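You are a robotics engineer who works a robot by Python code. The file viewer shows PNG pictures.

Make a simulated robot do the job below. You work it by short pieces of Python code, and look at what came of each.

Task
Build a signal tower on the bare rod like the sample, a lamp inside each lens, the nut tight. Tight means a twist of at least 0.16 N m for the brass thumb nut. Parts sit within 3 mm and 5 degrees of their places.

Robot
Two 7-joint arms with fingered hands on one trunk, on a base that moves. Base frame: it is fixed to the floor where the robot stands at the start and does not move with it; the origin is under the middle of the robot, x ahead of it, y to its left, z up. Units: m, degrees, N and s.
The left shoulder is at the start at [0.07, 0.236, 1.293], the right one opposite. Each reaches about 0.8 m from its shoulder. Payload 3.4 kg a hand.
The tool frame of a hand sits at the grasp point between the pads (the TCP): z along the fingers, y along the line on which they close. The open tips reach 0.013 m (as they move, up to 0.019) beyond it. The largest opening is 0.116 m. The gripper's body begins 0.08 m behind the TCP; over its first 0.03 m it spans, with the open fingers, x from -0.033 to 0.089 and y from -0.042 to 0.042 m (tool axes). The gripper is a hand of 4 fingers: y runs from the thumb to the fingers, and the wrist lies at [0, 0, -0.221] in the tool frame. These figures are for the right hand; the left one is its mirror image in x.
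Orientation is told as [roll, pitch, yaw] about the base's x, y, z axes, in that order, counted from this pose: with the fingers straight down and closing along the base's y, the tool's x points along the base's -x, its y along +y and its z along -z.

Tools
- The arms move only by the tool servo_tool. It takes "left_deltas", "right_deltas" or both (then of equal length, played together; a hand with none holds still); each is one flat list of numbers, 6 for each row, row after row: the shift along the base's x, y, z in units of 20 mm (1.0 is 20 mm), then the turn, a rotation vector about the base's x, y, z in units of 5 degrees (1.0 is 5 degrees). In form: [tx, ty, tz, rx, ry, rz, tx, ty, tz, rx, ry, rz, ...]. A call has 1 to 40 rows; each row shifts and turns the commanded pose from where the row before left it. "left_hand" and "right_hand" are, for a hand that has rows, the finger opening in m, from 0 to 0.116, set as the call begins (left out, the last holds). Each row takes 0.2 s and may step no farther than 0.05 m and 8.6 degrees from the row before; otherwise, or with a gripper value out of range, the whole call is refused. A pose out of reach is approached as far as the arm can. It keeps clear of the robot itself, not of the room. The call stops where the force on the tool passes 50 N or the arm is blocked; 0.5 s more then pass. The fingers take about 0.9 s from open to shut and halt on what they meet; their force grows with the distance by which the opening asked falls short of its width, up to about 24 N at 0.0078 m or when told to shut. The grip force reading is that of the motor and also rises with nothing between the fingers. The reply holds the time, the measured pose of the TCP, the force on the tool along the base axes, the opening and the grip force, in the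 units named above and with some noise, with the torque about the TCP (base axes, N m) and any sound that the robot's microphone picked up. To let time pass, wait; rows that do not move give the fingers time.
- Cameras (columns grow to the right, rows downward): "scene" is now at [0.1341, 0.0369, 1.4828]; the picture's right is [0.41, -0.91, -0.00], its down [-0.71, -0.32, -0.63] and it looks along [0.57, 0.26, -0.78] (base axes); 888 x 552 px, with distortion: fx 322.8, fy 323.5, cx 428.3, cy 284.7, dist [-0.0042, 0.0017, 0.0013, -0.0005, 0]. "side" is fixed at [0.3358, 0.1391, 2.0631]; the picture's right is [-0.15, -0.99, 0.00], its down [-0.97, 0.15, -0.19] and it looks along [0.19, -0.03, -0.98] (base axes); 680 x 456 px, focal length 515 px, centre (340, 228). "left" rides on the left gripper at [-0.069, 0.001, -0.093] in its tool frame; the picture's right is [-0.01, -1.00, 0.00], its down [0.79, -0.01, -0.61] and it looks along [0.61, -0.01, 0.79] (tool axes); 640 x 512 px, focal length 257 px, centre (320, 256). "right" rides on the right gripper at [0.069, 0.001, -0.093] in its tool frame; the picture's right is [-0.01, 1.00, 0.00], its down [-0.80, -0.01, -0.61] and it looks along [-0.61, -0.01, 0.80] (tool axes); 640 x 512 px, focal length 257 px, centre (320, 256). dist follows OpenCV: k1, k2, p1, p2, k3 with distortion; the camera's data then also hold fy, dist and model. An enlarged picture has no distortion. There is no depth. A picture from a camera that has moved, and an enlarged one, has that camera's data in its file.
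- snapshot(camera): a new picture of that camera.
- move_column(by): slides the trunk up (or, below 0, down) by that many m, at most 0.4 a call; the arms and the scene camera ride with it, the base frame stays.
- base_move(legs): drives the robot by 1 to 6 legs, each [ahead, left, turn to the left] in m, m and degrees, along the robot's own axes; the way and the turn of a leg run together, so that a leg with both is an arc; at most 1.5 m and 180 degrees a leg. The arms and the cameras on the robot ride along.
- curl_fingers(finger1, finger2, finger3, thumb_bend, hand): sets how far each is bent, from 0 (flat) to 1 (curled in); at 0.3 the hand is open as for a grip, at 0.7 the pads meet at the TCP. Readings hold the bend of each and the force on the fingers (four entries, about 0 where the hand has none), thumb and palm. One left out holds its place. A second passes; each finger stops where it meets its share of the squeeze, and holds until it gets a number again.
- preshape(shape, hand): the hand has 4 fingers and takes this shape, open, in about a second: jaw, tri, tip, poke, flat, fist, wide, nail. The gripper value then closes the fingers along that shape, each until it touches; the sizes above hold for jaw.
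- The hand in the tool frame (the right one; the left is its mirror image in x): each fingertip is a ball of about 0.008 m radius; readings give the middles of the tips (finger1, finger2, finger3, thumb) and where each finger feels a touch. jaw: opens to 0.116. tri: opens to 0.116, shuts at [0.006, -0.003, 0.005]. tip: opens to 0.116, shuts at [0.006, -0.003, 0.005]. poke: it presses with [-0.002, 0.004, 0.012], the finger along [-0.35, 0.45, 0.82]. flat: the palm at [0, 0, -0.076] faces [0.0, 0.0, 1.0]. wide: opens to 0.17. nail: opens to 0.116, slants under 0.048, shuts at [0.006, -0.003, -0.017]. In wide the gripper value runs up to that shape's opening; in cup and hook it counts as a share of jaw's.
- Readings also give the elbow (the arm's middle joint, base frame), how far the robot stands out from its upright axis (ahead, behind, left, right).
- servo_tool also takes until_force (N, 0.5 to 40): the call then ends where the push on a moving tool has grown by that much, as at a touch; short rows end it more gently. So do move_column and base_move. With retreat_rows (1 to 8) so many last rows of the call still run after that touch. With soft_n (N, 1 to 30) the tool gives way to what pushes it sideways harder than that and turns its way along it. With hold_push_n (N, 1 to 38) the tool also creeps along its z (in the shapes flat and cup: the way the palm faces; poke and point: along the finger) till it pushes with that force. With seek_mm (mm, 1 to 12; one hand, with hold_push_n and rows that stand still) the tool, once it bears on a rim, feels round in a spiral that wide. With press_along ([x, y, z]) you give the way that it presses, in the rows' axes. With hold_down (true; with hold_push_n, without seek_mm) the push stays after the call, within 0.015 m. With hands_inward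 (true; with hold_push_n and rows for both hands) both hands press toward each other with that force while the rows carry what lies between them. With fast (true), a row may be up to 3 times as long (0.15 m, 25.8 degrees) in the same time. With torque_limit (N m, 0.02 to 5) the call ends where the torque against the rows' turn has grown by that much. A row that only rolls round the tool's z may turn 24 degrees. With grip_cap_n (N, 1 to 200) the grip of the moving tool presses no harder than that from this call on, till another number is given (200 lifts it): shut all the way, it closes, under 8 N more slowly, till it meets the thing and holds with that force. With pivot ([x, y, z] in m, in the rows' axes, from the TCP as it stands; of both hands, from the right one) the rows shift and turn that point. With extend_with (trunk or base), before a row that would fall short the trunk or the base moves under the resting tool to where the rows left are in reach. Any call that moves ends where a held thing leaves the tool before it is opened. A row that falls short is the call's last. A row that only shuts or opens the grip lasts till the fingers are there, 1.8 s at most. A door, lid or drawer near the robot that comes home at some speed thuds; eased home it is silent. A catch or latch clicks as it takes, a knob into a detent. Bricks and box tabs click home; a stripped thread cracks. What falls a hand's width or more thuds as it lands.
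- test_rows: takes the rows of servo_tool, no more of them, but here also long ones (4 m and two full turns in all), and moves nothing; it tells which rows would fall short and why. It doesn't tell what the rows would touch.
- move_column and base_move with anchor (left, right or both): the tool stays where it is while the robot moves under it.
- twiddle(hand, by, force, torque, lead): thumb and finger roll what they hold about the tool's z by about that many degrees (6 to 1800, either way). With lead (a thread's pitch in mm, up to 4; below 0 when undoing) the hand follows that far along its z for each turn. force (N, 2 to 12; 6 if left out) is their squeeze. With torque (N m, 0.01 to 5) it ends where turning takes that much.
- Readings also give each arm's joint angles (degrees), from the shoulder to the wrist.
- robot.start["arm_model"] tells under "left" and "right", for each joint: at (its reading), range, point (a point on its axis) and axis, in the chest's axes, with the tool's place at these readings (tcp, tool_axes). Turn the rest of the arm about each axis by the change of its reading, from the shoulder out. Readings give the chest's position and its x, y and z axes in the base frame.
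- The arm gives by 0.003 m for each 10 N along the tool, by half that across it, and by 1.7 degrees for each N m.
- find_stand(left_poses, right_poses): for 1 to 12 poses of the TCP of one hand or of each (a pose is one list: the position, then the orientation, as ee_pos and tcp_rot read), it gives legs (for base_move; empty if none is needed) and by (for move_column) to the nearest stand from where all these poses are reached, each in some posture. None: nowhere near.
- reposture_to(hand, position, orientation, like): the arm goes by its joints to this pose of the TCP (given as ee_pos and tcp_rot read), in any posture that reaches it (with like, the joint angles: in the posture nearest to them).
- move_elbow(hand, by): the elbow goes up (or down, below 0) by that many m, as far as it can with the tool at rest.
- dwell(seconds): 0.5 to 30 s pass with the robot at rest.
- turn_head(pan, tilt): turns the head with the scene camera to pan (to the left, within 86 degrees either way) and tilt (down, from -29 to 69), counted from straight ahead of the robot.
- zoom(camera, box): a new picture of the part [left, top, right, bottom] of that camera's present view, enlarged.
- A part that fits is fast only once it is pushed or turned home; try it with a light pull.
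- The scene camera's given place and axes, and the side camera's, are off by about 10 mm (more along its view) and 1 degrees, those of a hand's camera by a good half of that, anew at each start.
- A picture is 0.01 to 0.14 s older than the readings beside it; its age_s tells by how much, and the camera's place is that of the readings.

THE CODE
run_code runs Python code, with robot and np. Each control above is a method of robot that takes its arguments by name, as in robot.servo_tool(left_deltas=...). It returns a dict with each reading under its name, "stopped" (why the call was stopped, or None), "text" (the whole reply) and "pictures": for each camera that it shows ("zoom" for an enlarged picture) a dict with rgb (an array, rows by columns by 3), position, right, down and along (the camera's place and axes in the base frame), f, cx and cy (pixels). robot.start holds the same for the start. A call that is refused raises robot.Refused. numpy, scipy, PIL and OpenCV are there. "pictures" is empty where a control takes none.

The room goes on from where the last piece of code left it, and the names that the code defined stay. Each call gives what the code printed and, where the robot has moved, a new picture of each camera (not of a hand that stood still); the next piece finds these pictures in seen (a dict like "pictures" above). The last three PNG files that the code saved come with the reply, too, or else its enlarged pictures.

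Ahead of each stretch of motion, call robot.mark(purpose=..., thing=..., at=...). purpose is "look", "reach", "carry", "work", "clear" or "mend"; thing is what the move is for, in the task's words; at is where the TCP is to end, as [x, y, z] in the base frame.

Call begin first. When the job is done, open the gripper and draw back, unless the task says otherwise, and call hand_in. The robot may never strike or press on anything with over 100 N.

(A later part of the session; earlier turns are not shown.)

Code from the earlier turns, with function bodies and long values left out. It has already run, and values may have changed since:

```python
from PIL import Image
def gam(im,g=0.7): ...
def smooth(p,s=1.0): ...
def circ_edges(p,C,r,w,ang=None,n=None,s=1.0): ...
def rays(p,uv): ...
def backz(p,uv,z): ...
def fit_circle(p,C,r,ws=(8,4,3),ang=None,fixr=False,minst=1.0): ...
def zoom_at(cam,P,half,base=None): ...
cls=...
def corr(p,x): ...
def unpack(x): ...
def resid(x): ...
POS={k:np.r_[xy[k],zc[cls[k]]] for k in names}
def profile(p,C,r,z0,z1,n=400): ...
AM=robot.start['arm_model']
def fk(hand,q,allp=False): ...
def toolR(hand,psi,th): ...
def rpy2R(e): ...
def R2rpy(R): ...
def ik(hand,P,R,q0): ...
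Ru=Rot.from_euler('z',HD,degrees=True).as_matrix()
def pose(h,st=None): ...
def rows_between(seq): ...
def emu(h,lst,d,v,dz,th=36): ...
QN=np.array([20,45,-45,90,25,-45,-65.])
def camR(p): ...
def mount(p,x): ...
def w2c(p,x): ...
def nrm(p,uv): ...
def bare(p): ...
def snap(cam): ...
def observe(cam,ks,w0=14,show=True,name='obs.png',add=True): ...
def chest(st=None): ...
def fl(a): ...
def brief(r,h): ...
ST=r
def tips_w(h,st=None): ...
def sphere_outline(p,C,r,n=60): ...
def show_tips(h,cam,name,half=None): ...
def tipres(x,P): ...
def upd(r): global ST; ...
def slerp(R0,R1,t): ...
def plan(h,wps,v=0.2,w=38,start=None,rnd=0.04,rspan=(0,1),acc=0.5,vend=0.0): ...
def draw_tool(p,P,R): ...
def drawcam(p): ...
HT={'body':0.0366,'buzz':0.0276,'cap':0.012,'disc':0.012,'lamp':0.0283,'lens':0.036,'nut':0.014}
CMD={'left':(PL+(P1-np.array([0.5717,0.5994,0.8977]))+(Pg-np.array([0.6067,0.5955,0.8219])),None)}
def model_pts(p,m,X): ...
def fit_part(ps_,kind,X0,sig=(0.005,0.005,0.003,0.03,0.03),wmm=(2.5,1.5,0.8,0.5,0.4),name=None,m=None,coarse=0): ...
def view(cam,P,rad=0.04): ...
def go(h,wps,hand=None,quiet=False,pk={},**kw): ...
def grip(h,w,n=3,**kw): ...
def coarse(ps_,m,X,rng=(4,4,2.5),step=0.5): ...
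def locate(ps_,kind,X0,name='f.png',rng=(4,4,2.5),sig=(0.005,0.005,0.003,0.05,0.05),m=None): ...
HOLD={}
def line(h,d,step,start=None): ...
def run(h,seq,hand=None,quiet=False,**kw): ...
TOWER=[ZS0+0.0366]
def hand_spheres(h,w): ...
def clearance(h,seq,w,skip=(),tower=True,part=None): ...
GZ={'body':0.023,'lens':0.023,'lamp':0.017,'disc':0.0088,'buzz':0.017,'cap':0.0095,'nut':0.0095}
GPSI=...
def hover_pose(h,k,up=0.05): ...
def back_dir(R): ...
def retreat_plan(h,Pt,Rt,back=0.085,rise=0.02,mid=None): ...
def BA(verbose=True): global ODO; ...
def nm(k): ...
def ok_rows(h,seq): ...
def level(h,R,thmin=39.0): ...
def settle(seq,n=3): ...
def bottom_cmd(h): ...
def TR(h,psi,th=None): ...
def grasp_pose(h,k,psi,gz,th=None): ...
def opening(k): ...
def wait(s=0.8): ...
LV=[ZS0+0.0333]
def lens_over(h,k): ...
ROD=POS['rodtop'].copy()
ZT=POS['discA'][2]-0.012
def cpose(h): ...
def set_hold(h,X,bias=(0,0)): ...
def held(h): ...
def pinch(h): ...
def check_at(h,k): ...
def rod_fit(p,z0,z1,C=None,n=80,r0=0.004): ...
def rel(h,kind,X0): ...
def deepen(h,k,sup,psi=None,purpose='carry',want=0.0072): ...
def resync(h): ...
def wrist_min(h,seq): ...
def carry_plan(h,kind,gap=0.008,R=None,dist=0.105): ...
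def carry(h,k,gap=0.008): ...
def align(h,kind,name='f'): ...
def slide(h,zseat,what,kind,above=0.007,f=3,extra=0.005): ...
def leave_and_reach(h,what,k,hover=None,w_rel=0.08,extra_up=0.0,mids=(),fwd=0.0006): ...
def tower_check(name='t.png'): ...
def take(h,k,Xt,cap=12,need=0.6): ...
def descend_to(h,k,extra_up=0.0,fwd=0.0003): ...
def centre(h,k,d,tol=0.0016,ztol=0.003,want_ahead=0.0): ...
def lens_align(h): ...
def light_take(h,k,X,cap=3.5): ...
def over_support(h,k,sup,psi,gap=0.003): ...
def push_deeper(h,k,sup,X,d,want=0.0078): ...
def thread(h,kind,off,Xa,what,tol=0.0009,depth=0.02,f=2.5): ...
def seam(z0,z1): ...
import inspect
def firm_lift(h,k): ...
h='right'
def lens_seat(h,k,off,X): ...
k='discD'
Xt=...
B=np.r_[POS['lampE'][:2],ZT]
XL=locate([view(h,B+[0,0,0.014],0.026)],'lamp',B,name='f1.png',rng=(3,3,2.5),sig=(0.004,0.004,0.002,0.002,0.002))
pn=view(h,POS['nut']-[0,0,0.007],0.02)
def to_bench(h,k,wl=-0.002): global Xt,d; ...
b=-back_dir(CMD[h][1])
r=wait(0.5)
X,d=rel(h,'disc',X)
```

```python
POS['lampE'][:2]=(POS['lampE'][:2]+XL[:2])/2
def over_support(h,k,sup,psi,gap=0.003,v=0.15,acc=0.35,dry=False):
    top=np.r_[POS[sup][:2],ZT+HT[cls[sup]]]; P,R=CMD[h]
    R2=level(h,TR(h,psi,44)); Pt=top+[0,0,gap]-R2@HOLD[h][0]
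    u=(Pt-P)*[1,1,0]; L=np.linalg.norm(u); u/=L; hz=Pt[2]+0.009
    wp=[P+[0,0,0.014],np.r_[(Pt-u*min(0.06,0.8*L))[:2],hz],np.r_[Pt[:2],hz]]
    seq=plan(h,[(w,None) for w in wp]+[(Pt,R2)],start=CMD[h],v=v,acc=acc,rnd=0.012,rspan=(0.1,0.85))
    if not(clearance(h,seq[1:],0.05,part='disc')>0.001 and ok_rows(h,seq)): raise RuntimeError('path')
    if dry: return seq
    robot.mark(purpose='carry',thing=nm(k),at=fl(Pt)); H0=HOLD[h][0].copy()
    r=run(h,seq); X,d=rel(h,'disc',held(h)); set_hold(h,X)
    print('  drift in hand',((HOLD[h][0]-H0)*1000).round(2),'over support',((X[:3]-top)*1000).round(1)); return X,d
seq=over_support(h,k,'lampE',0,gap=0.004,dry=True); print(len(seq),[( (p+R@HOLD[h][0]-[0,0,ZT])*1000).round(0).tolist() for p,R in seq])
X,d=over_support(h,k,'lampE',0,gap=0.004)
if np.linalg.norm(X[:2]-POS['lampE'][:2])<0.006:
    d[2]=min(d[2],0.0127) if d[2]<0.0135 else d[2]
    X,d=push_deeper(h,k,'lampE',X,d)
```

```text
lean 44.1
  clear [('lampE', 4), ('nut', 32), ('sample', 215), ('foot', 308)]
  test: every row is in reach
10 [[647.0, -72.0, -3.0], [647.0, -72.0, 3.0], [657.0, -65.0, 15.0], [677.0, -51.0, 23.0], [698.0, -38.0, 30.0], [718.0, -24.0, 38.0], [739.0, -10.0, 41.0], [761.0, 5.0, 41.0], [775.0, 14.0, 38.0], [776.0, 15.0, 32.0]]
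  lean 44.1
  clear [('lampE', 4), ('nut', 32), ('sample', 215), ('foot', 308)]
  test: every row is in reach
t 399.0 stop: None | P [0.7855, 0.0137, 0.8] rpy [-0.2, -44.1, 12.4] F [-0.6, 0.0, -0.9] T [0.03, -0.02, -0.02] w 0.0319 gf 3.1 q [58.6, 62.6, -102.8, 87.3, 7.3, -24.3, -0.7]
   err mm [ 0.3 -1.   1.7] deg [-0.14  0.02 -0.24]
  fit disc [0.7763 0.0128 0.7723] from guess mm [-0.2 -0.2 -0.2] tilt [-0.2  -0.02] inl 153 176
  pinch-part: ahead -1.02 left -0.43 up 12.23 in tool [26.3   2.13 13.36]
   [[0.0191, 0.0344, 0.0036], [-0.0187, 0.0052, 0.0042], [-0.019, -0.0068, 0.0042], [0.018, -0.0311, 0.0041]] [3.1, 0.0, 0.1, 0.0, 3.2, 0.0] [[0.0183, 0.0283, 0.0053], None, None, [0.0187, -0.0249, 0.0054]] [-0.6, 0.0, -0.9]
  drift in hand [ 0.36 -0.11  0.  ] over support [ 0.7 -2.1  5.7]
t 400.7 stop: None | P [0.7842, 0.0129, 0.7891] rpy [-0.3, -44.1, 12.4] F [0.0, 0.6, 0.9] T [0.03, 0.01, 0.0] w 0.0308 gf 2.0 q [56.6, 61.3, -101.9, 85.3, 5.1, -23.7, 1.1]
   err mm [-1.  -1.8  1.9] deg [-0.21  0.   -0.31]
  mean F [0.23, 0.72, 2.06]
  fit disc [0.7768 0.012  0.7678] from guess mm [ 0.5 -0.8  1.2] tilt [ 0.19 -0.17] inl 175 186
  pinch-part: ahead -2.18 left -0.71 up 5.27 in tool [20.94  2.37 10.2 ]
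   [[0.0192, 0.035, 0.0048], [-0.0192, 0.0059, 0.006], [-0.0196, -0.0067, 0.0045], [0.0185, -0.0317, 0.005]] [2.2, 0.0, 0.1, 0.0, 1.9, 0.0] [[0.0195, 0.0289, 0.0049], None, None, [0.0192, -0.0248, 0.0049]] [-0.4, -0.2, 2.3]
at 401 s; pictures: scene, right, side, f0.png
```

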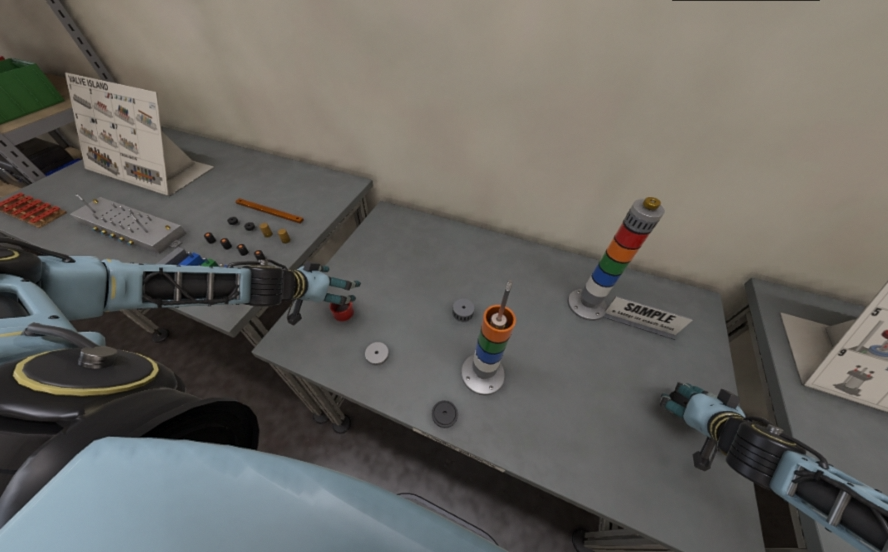

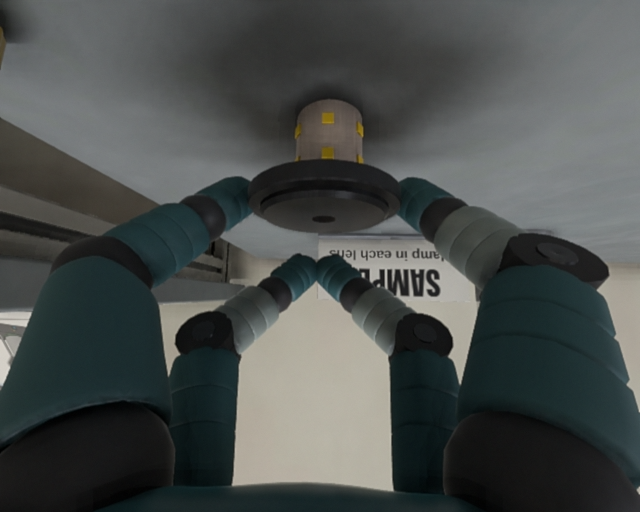

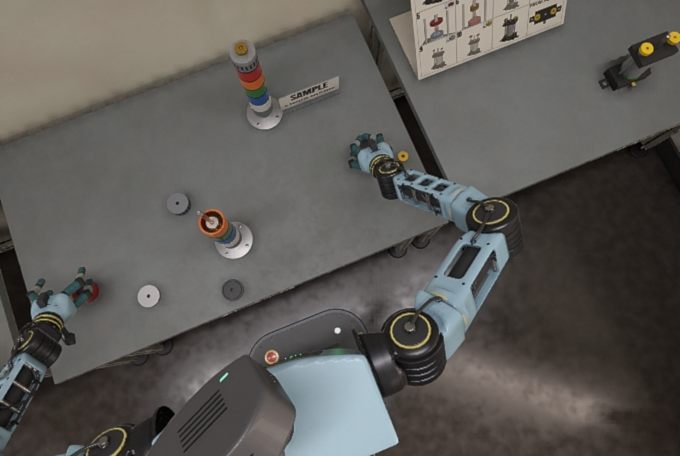

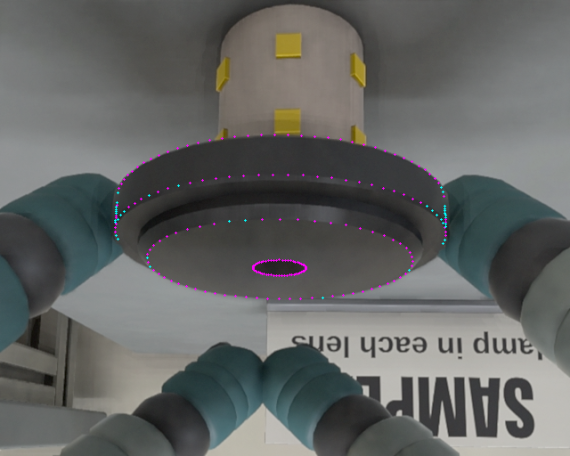

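```python
def firm_lift(h,k):
    robot.mark(purpose='carry',thing=nm(k),at=fl(CMD[h][0]+[0,0,0.006]))
    r=run(h,[CMD[h]]+line(h,[0,0,0.006],0.002),hand=0.0,grip_cap_n=12,quiet=True)
    for i in range(3):
        f=ST[h+'_finger forces']
        if min(f[0],f[4])>4.5: break
        wait(0.5)
    X,d=rel(h,'disc',held(h)); set_hold(h,X)
    f=ST[h+'_finger forces']
    if min(f[0],f[4])<4 or not(0.004<d[2]<0.009) or np.degrees(np.hypot(*X[3:]))>4: raise RuntimeError('hold not good')
    return X,d
X,d=firm_lift(h,k)
off,Xa=carry(h,k)
```

```text
fit disc [0.7764 0.0135 0.7714] from guess mm [-0.4 -0.2  0. ] tilt [ 0.07 -0.15] inl 175 187
  pinch-part: ahead -1.82 left 0.12 up 6.17 in tool [21.27  2.25  9.85]
   [[0.0185, 0.0349, 0.0042], [-0.0185, 0.0054, 0.0036], [-0.0197, -0.0066, 0.0039], [0.0181, -0.0302, 0.0041]] [5.3, 0.1, 0.0, 0.1, 5.4, 0.0] [[0.0182, 0.029, 0.0043], None, None, [0.0183, -0.0253, 0.0036]] [0.7, -0.8, 0.0]
  lean 43.8
  clear [('lampE', 11), ('rod', 13), ('nut', 53), ('tower', 104)]
  test: every row is in reach
  wrist 0.303
t 407.8 stop: None | P [0.604, 0.3926, 1.1054] rpy [-0.1, -43.9, 54.4] F [0.9, 0.2, 0.8] T [0.01, 0.0, 0.0] w 0.0309 gf 5.1 q [98.1, 34.0, -94.7, 123.5, 58.8, -59.0, -31.1]
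   err mm [ 0.6 -0.9  2.3] deg [ 0.21  0.19 -0.17]
  forces [4.9, 0.1, 0.1, 0.0, 5.0, 0.0]
  fit disc [0.598  0.3867 1.0825] from guess mm [ 0.6  0.3 -0.2] tilt [0.1 0.4] inl 172 187
  fit disc [0.5981 0.3852 1.0824] from guess mm [ 0.1 -1.5 -0. ] tilt [0.2 0.4] inl 87 110
  rod lat hand 0.76 r 3.964 sd 0.02 | scene 0.07 r 3.96 sd 0.04
  offsets: hand lat -2.49 range -0.17/0.42 scene lat -3.00 -> [ 1.38 -2.49] resid [-0.06  0.23 -1.1  -1.68] gap 9.3
at 409 s; pictures: scene, right, side, f0.png, f1.png
```

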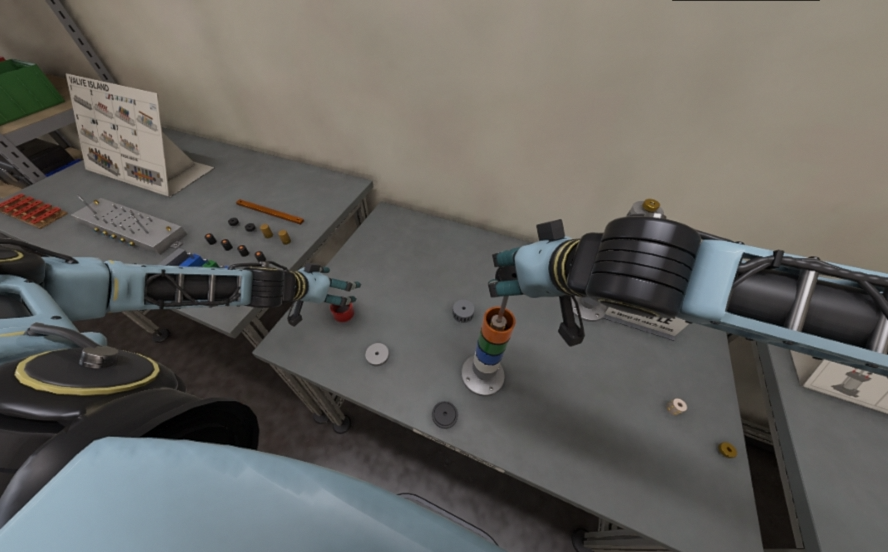

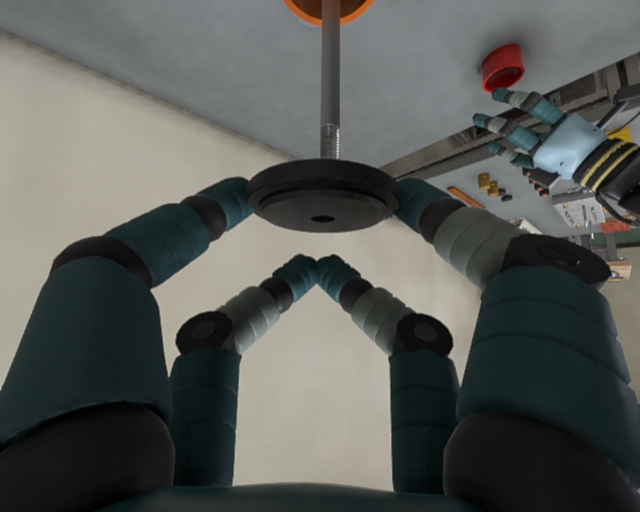

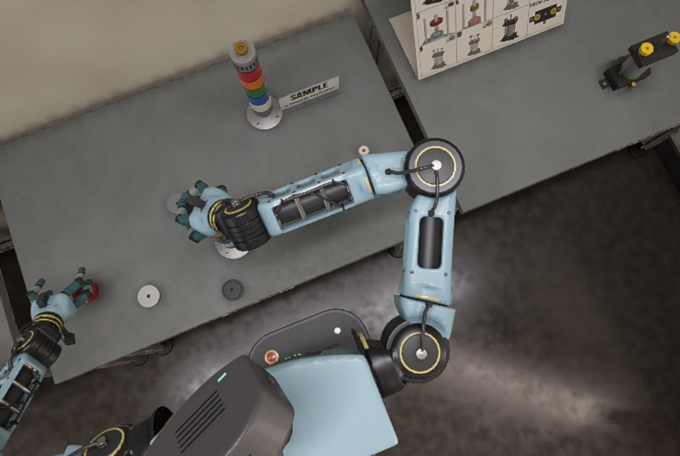

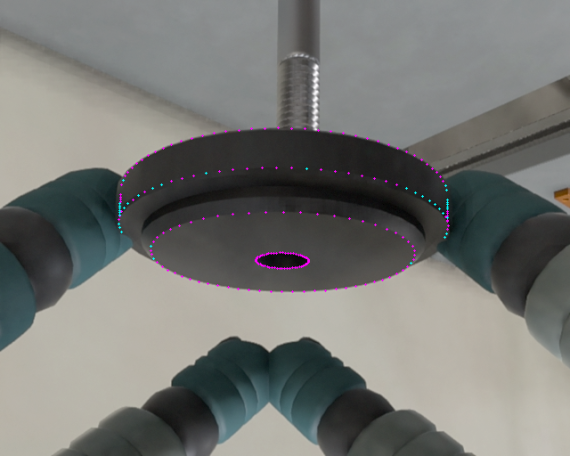

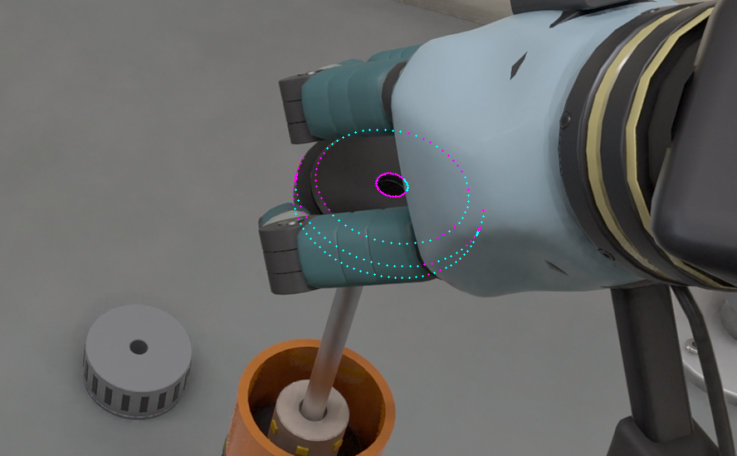

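```python
good=thread(h,'disc',off,Xa,'black disc',tol=0.0011); print(good)
if good:
    X=slide(h,LV[0]+0.036-0.0028,'black disc','disc')
    p=view(h,X[:3]+[0,0,0.0],0.036); Image.fromarray(gam(p['rgb'])).save('f0.png')
```

```text
fit disc [0.5967 0.3879 1.0781] from guess mm [-0.2 -0.1  0. ] tilt [-0.06  0.3 ] inl 174 183
  fit disc [0.5954 0.3862 1.0781] from guess mm [-1.3 -1.7 -0. ] tilt [-0.05  0.31] inl 85 103
  rod lat hand 0.02 r 3.944 sd 0.01 | scene 0.06 r 3.96 sd 0.04
  offsets: hand lat 0.03 range 0.01/0.11 scene lat -1.31 -> [-0.86 -1.29] resid [-0.08  0.28 -1.56 -1.66] gap 4.9
  fit disc [0.5974 0.388  1.0754] from guess mm [ 0.   0.1 -0. ] tilt [-0.08  0.34] inl 174 188
  fit disc [0.5966 0.3872 1.0752] from guess mm [-0.8 -0.9 -0.3] tilt [0.   0.35] inl 83 107
  rod lat hand -0.27 r 3.974 sd 0.01 | scene 0.05 r 3.95 sd 0.04
  offsets: hand lat -0.19 range 0.58/1.37 scene lat -0.68 -> [-0.02 -0.46] resid [-0.06  0.23 -0.97 -1.76] gap 2.2
t 414.6 stop: None | P [0.6031, 0.3956, 1.0755] rpy [-0.1, -43.9, 54.4] F [0.2, 0.6, -0.3] T [0.0, -0.02, -0.03] w 0.0309 gf 5.3 q [96.8, 33.1, -98.2, 123.4, 54.1, -57.0, -28.2]
   err mm [ 0.2 -1.9  1.1] deg [ 0.21  0.19 -0.17]
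  fit disc [0.5975 0.3903 1.0531] from guess mm [ 0.2  0.2 -0.1] tilt [0.04 0.11] inl 153 169
True
t 416.6 stop: None | P [0.603, 0.3945, 0.9994] rpy [-0.2, -43.9, 54.4] F [1.1, 0.7, 0.4] T [0.01, -0.01, 0.01] w 0.0309 gf 5.9 q [87.0, 31.7, -103.6, 120.7, 39.4, -53.6, -24.0]
   err mm [ 0.1 -3.   0.2] deg [ 0.17  0.13 -0.24]
  fit disc [0.597  0.3891 0.9763] from guess mm [-0.6 -0.7  0. ] tilt [0.53 0.39] inl 152 165
t 418.1 stop: stopped in row 5 (right hand): the force on the tool changed by as much as was asked; the commanded pose now lies on the row's line, as far along as the tool got | P [0.6037, 0.3953, 0.9948] rpy [-0.1, -43.8, 54.4] F [-0.6, 0.2, -0.8] T [0.01, -0.02, -0.04] w 0.0293 gf 7.1 q [86.4, 31.5, -103.9, 120.2, 38.8, -53.3, -24.0]
   err mm [ 0.8 -2.2  7.6] deg [ 0.13  0.25 -0.17]
  fit disc [0.5974 0.3893 0.9715] from guess mm [-0.5 -0.4  0.3] tilt [-0.    0.06] inl 162 176
   over seat mm 1.0 2.1 [6.4, 0.0, 0.0, 0.0, 6.2, 0.0]
at 418 s; pictures: scene, right, side, f2.png, f1.png, f0.png
```

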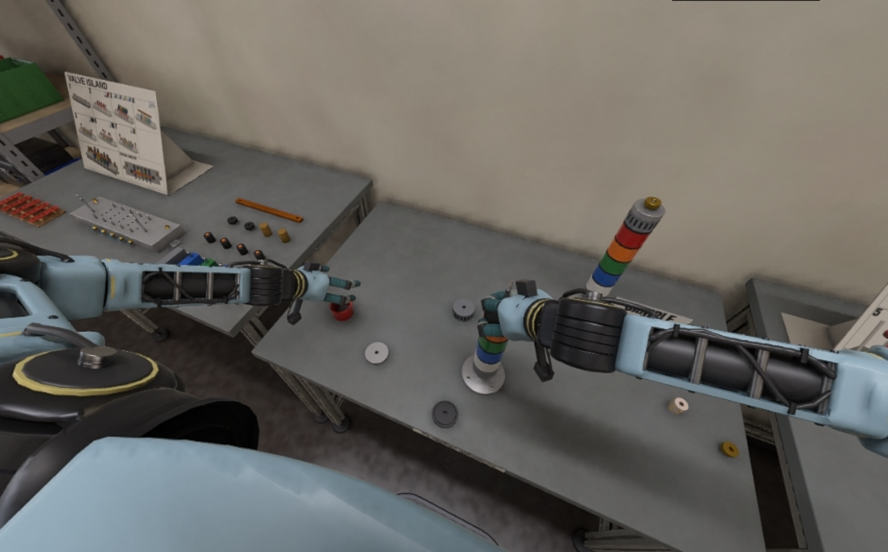

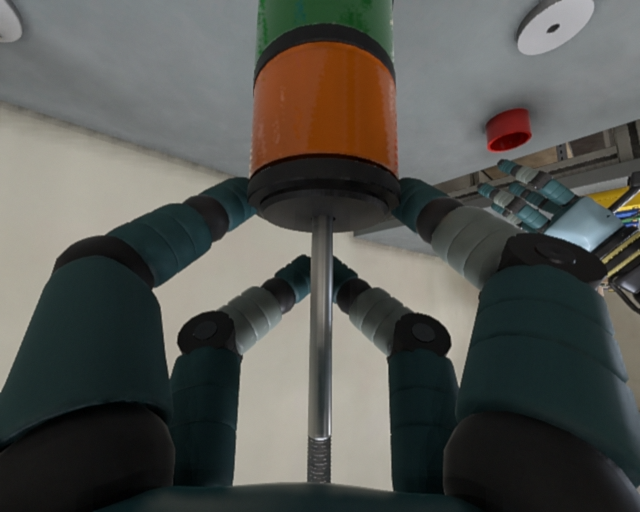

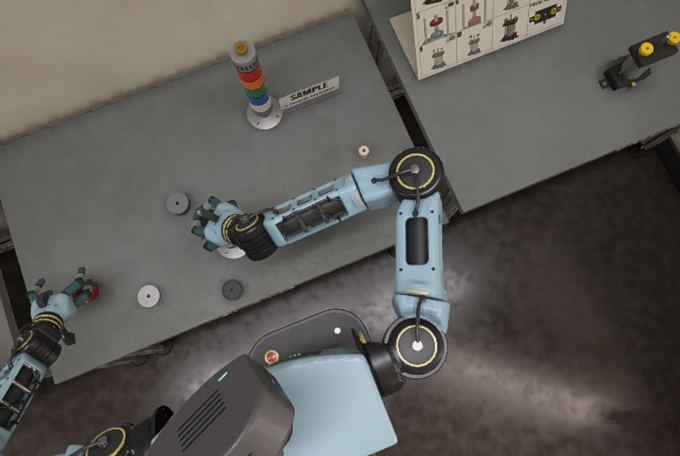

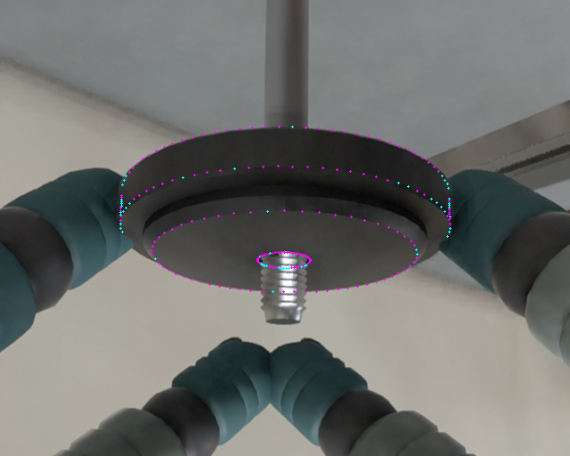

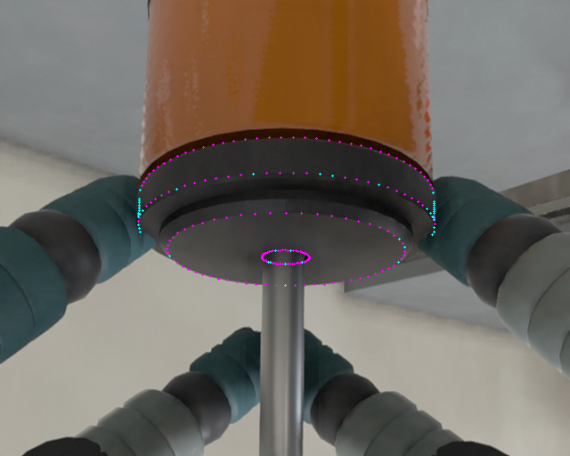

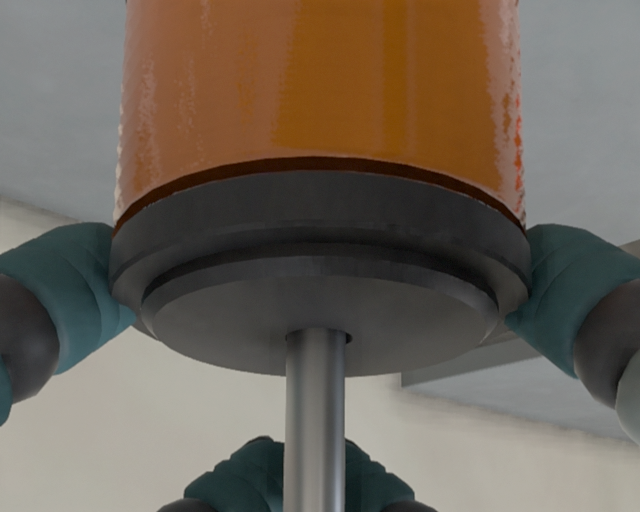

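```python
def release(h,what,w=0.08):
    robot.mark(purpose='clear',thing=what,at=fl(CMD[h][0]))
    r=grip(h,w,n=1,quiet=True,grip_cap_n=200)
    if min(abs(t[1]) for t in r[h+'_fingertips'])<w/2: r=wait(0.5)
def leave(h,k,hover=None,w_rel=0.08,extra_up=0.0,mids=(),fwd=0.0003,dry=False,hand=None):
    Pg,Rg=grasp_pose(h,k,GPSI[k],GZ[cls[k]]+extra_up); Pg=Pg-back_dir(Rg)*fwd; P,R=CMD[h]
    up=0.045; end=Pg+[0,0,hover] if hover else Pg
    for back,rise in((0.08,0.01),(0.09,0.0),(0.075,-0.01),(0.10,0.0),(0.085,-0.03)):
        w1=P+back_dir(R)*back+[0,0,rise]
        wp=[(w1,None)]+[(np.r_[ROD[:2],0]+Ru@np.array(m),None) for m in mids]+([(end,Rg)] if hover else [(Pg+[0,0,up],None),(Pg,Rg)])
        pts=[P]+[w[0] for w in wp]; L=sum(np.linalg.norm(b-a) for a,b in zip(pts[:-1],pts[1:]))
        seq=plan(h,wp,start=CMD[h],v=0.17,rspan=(0.8*back/L,1 if hover else 1-0.8*up/L),rnd=0.03,acc=0.35)
        c=clearance(h,seq,w_rel); wm=wrist_min(h,seq); print('  wrist',round(wm,3))
        if c>0.004 and wm>0.262 and ok_rows(h,seq): break
    else: raise RuntimeError('no path')
    if dry: return seq
    robot.mark(purpose='reach',thing=nm(k),at=fl(end))
    r=run(h,seq,hand=hand)
    if r['stopped']: raise RuntimeError('stopped')
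    return r
release(h,'black disc')
p=view(h,X[:3]+[0,0,0.0],0.036); Image.fromarray(gam(p['rgb'])).save('f0.png')
```

```text
tips [[0.0196, 0.0481, 0.0039], [-0.0192, 0.0477, 0.0051], [-0.0194, -0.0486, 0.0049], [0.0179, -0.0483, 0.0054]] [0.0, 0.0, 0.0, 0.1, 0.0, 0.0]
at 420 s; pictures: scene, right, side, f0.png
```

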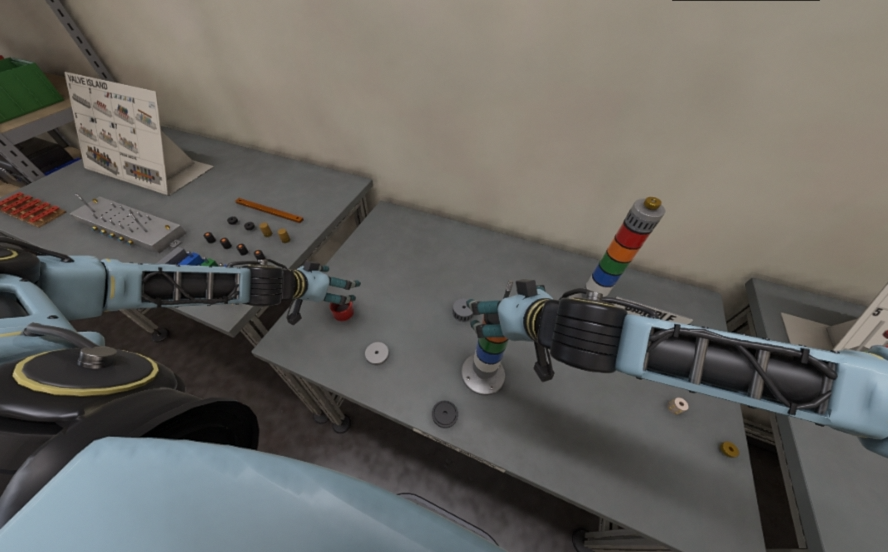

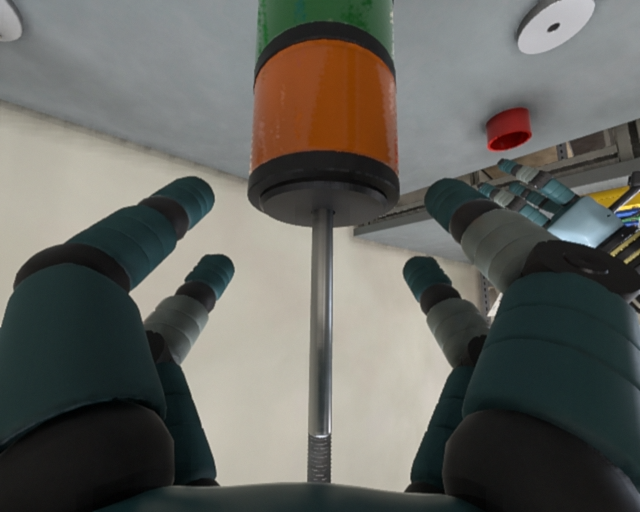

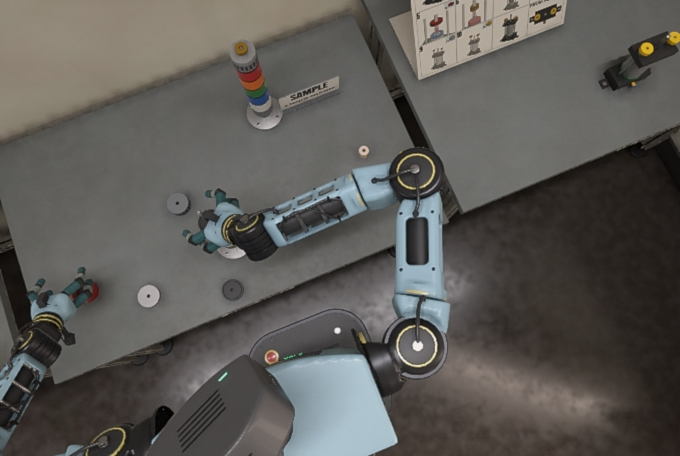

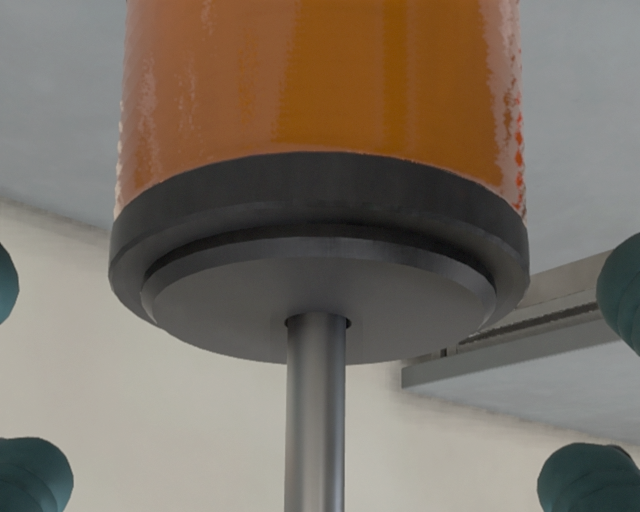

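```python
LV[0]+=0.042; TOWER[0]=LV[0]+0.0036
k='lampE'
r=leave(h,k,fwd=0.0005); wait(0.5); Xt,d=check_at(h,k)
```

```text
clear [('tower', 11), ('rod', 19), ('lampE', 25), ('nut', 30)]
  wrist 0.262
  test: every row is in reach
t 424.8 stop: None | P [0.7869, 0.0154, 0.7732] rpy [-0.3, -44.1, 7.3] F [-0.2, -0.4, 0.2] T [0.02, 0.0, -0.02] w 0.0815 gf 0.2 q [57.7, 57.3, -105.6, 82.7, 2.0, -28.1, 10.2]
   err mm [ 0.7 -0.9  0.1] deg [-0.2  -0.13 -0.41]
  fit lamp [0.7756 0.0149 0.738 ] from guess mm [-0.  -0.  -0.3] tilt [ 0.02 -0.06] inl 158 199
  pinch-part: ahead 0.6 left -1.6 up 17.4
at 425 s; pictures: scene, right, side, f0.png
```

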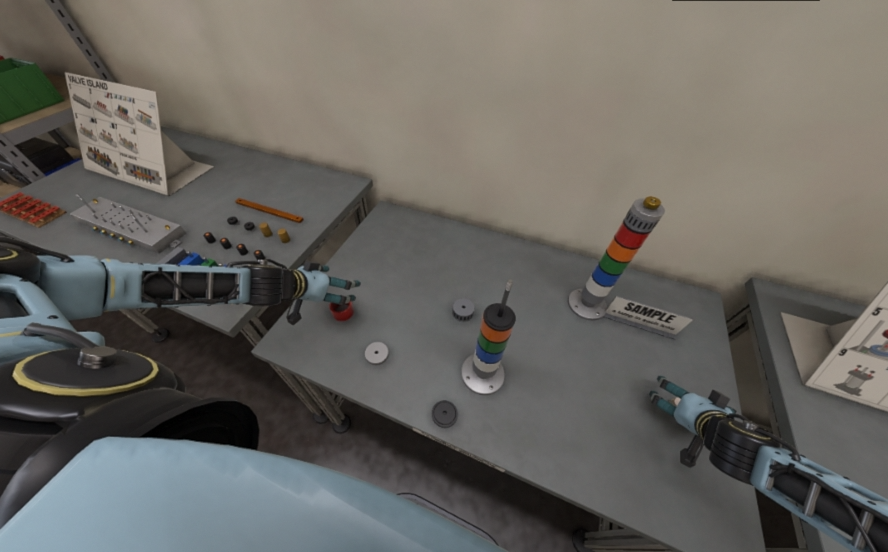

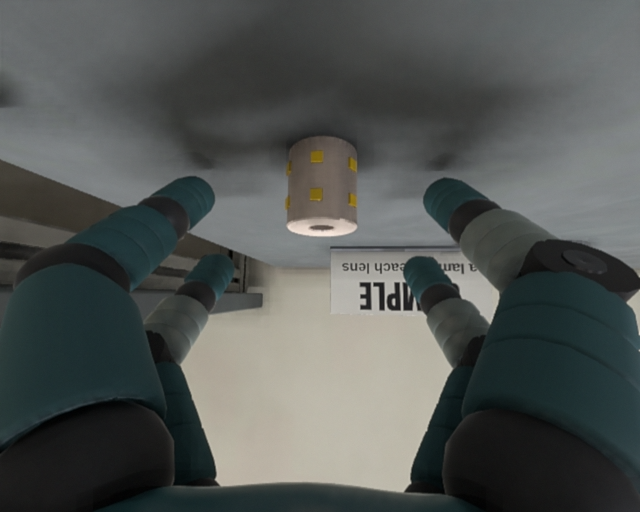

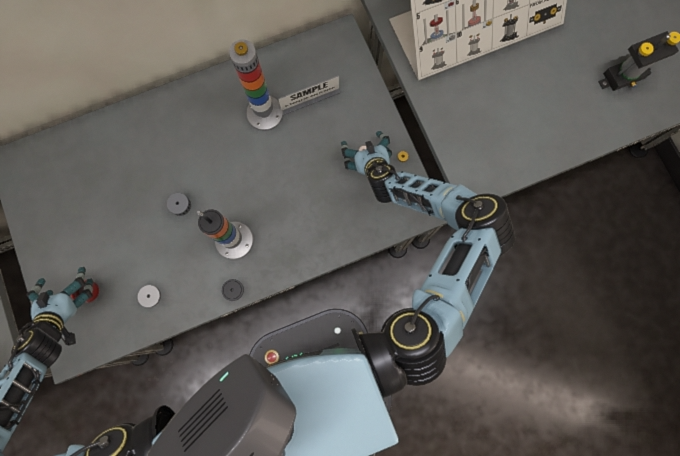

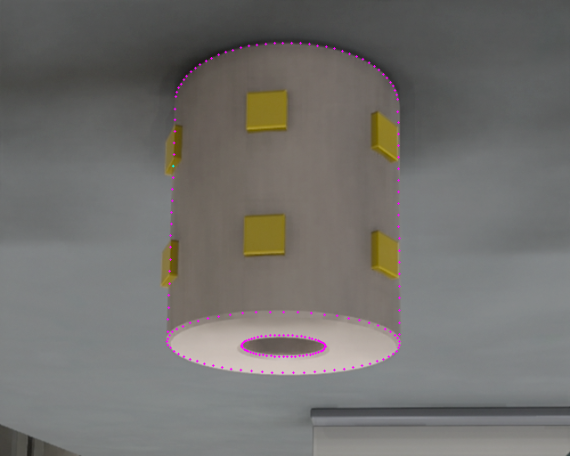

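```python
X=take(h,k,Xt)
off,Xa=carry(h,k)
```

```text
tips [[0.0188, 0.0205, 0.0054], [-0.0188, 0.0095, 0.0051], [-0.018, -0.0087, 0.0054], [0.0184, -0.0183, 0.006]] [1.0, 0.0, 0.0, 0.0, 1.0, 0.0]
  forces [11.9, 0.1, 0.1, 0.1, 11.9, 0.0] gf 11.7 F [0.05, -0.2, -0.33] tips [0.0195, 0.0203, 0.0055] [0.0175, -0.0156, 0.0042]
  fit lamp [0.7752 0.0151 0.7386] from guess mm [-1.1 -0.5  0.5] tilt [-0.19 -1.42] inl 147 187
  pinch-part [ 1.1  0.5 17.2]
  lean 42.7
  clear [('rod', 8), ('nut', 45), ('tower', 98), ('sample', 180)]
  test: every row is in reach
  wrist 0.307
t 433.6 stop: None | P [0.6057, 0.3943, 1.1144] rpy [-0.1, -42.6, 54.2] F [0.3, -0.1, 0.2] T [-0.03, -0.03, 0.02] w 0.0105 gf 11.7 q [107.3, 32.1, -99.9, 121.8, 65.8, -55.5, -30.0]
   err mm [ 0.4 -2.  -0.1] deg [-0.18 -0.15 -0.37]
  forces [11.8, 0.0, 0.0, 0.0, 11.7, 0.0]
  fit lamp [0.598  0.3862 1.0811] from guess mm [0.3 0.2 0. ] tilt [-0.3  -0.38] inl 139 180
  fit lamp [0.5973 0.3862 1.0813] from guess mm [-0.7  0.   0.2] tilt [-0.39 -0.38] inl 88 93
  rod lat hand -0.02 r 3.957 sd 0.01 | scene 0.04 r 3.92 sd 0.08
  offsets: hand lat -2.00 range -0.58/-0.17 scene lat -1.75 -> [ 1.44 -1.43] resid [ 0.   -0.01  0.21 -0.19] gap 7.9
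at 435 s; pictures: scene, right, side, f0.png, f1.png
```

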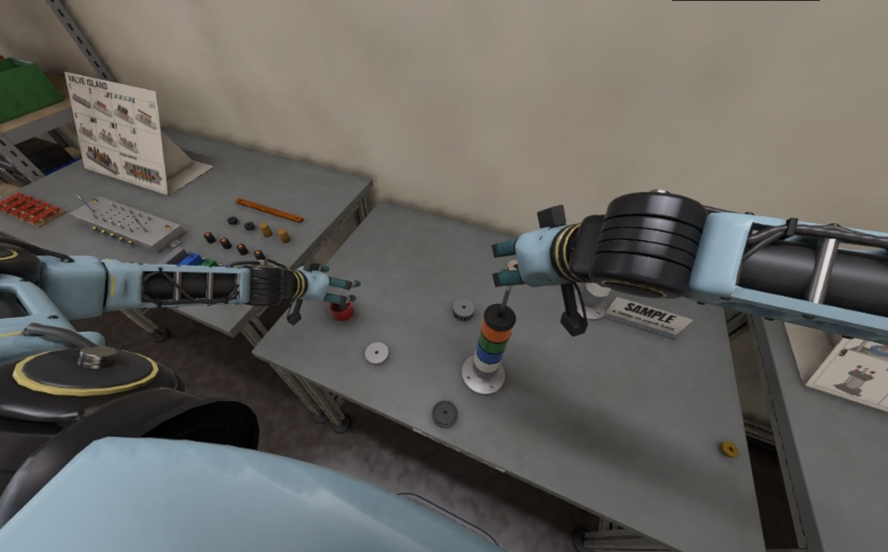

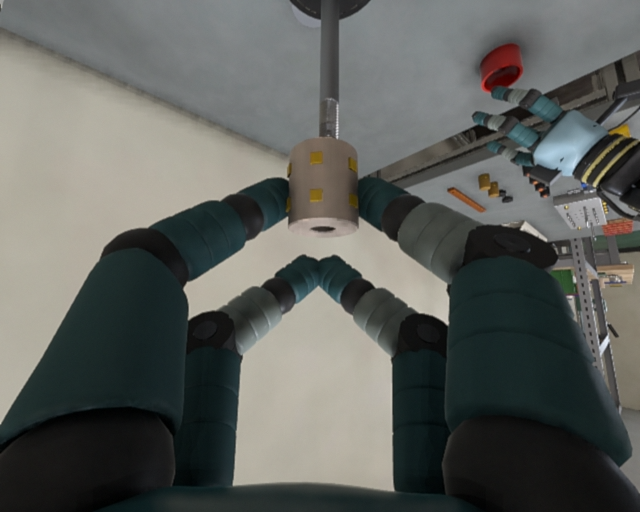

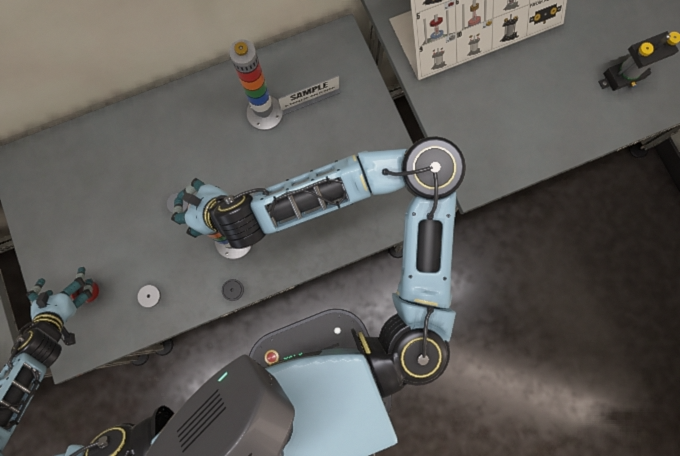

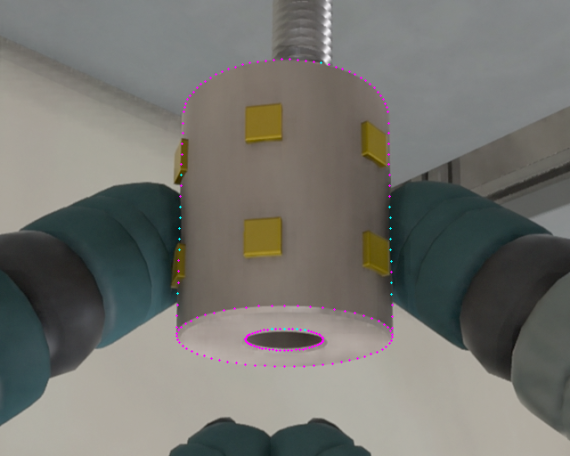

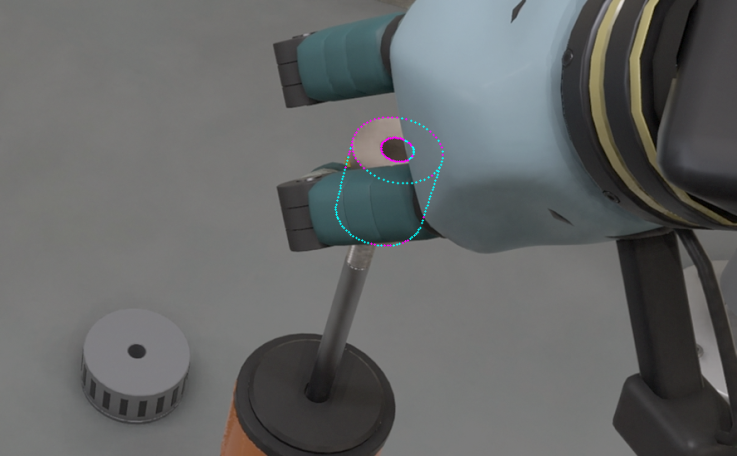

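```python
good=thread(h,'lamp',off,Xa,'lamp',tol=0.0011,depth=0.028); print(good)
if good: X=slide(h,TOWER[0],'lamp','lamp')
```

```text
fit lamp [0.5962 0.3874 1.0777] from guess mm [0. 0. 0.] tilt [-0.22 -0.24] inl 138 178
  fit lamp [0.5956 0.3872 1.0769] from guess mm [-0.6 -0.2 -0.8] tilt [-0.25 -0.23] inl 81 95
  rod lat hand 0.11 r 3.932 sd 0.03 | scene 0.10 r 3.94 sd 0.07
  offsets: hand lat 0.02 range -0.63/-0.83 scene lat -0.43 -> [-0.43 -0.56] resid [ 0.   -0.   -0.08  0.12] gap 4.5
t 439.5 stop: None | P [0.6051, 0.3962, 1.0766] rpy [-0.2, -42.5, 54.1] F [-0.6, 2.3, 0.3] T [0.02, -0.01, -0.02] w 0.0116 gf 12.4 q [102.7, 31.5, -102.8, 122.0, 57.9, -54.0, -26.6]
   err mm [ 0.8 -1.8 -1. ] deg [-0.3  -0.15 -0.53]
  fit lamp [0.5976 0.3879 1.0438] from guess mm [-0.5 -0.2  0. ] tilt [0.81 0.64] inl 143 169
True
t 441.3 stop: None | P [0.604, 0.3967, 1.0235] rpy [-0.2, -42.5, 54.1] F [-0.7, -1.0, -0.6] T [0.02, -0.03, 0.03] w 0.0116 gf 11.9 q [96.8, 29.9, -107.5, 120.8, 47.1, -51.6, -21.9]
   err mm [-0.3 -1.3  0.1] deg [-0.3  -0.15 -0.53]
  fit lamp [0.5965 0.3869 0.9898] from guess mm [ 0.8 -0.3  0.4] tilt [ 0.66 -0.14] inl 137 154
t 443.1 stop: stopped in row 6 (right hand): the force on the tool changed by as much as was asked; the commanded pose now lies on the row's line, as far along as the tool got | P [0.6054, 0.3958, 1.0155] rpy [-0.1, -42.4, 54.1] F [-1.0, 2.5, 1.1] T [0.03, -0.01, -0.03] w 0.0116 gf 11.4 q [95.7, 29.9, -107.9, 120.5, 45.7, -51.3, -21.5]
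   err mm [ 1.1 -2.2  4.1] deg [-0.34 -0.03 -0.47]
  fit lamp [0.5981 0.3871 0.9833] from guess mm [ 1.  -0.1  0.5] tilt [ 0.79 -0.46] inl 128 159
   over seat mm 0.5 -0.6 [13.0, 0.0, 0.1, 0.0, 11.4, 0.0]
at 443 s; pictures: scene, right, side, f2.png, f0.png, f1.png
```

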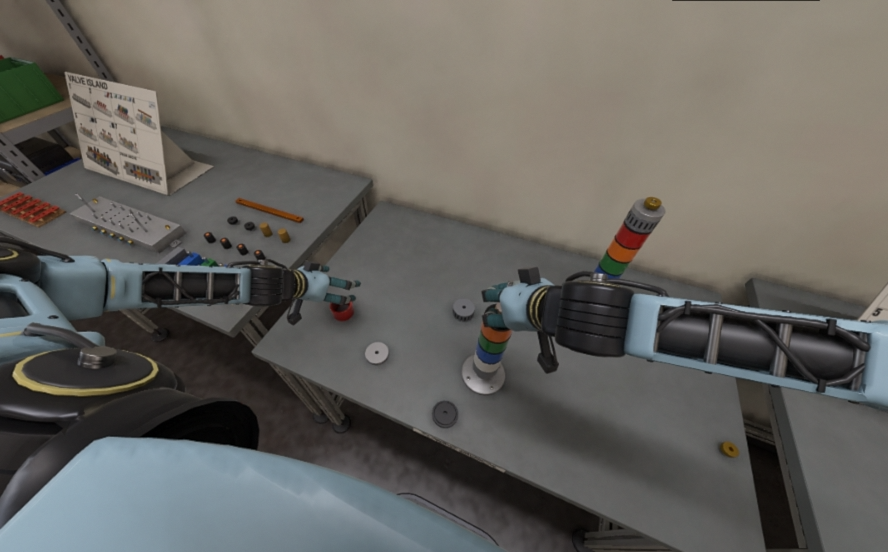

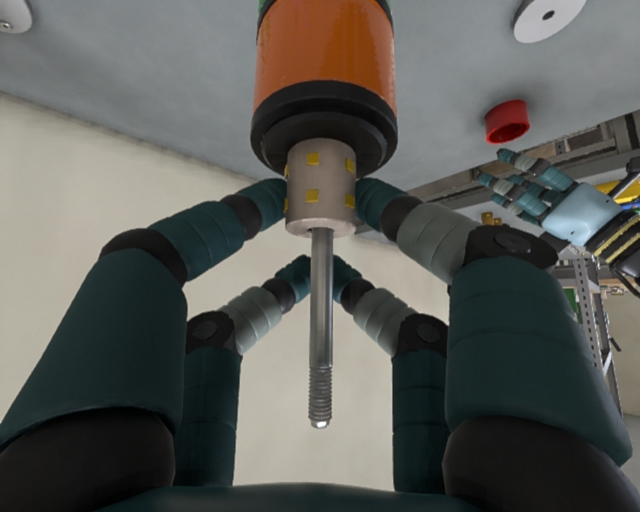

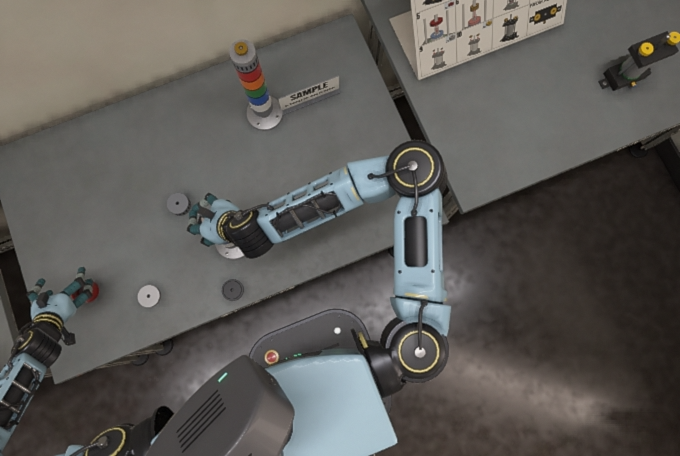

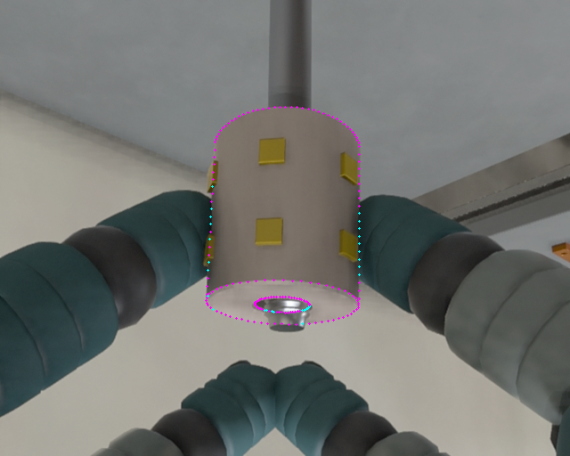

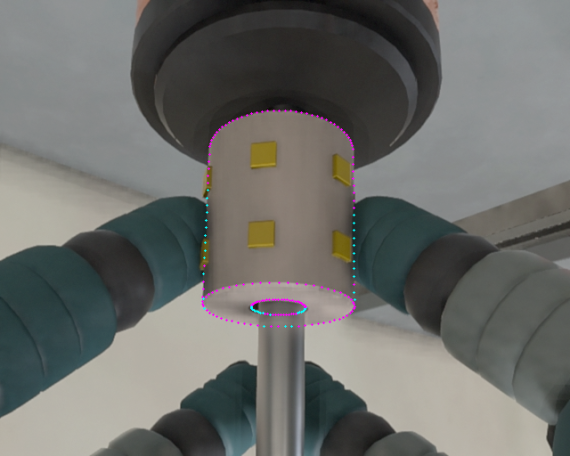

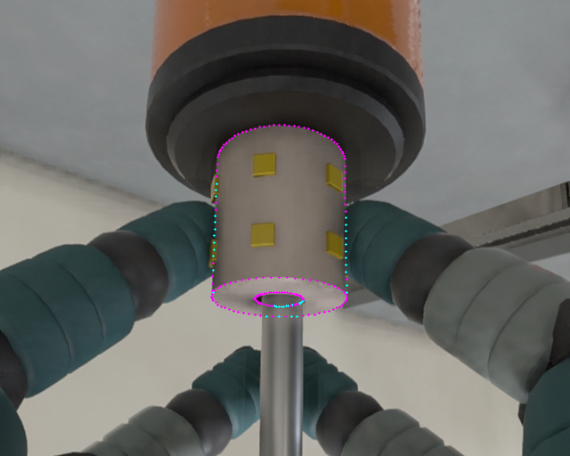

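```python
for kx,v in AM['right'].items(): print(kx,np.round(v,3).tolist())
print(chest())
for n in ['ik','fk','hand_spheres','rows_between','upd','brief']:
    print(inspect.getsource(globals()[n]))
print(QN)
print(robot.start['text'][:3000])
```

```text
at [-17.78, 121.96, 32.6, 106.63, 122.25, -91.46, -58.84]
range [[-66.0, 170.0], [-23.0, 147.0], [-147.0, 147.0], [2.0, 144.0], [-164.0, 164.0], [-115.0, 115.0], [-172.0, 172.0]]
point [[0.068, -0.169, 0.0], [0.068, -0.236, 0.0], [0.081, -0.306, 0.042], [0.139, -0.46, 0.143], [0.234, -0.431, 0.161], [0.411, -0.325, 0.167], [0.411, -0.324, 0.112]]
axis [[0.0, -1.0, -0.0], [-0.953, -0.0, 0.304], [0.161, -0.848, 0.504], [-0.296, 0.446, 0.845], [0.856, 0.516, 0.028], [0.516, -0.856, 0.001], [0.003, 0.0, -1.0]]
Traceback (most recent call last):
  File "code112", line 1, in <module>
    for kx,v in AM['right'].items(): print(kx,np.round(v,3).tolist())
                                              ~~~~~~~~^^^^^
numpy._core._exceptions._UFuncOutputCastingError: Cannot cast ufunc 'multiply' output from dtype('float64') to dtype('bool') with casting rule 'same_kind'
at 443 s; pictures: none, as the robot has not moved
```

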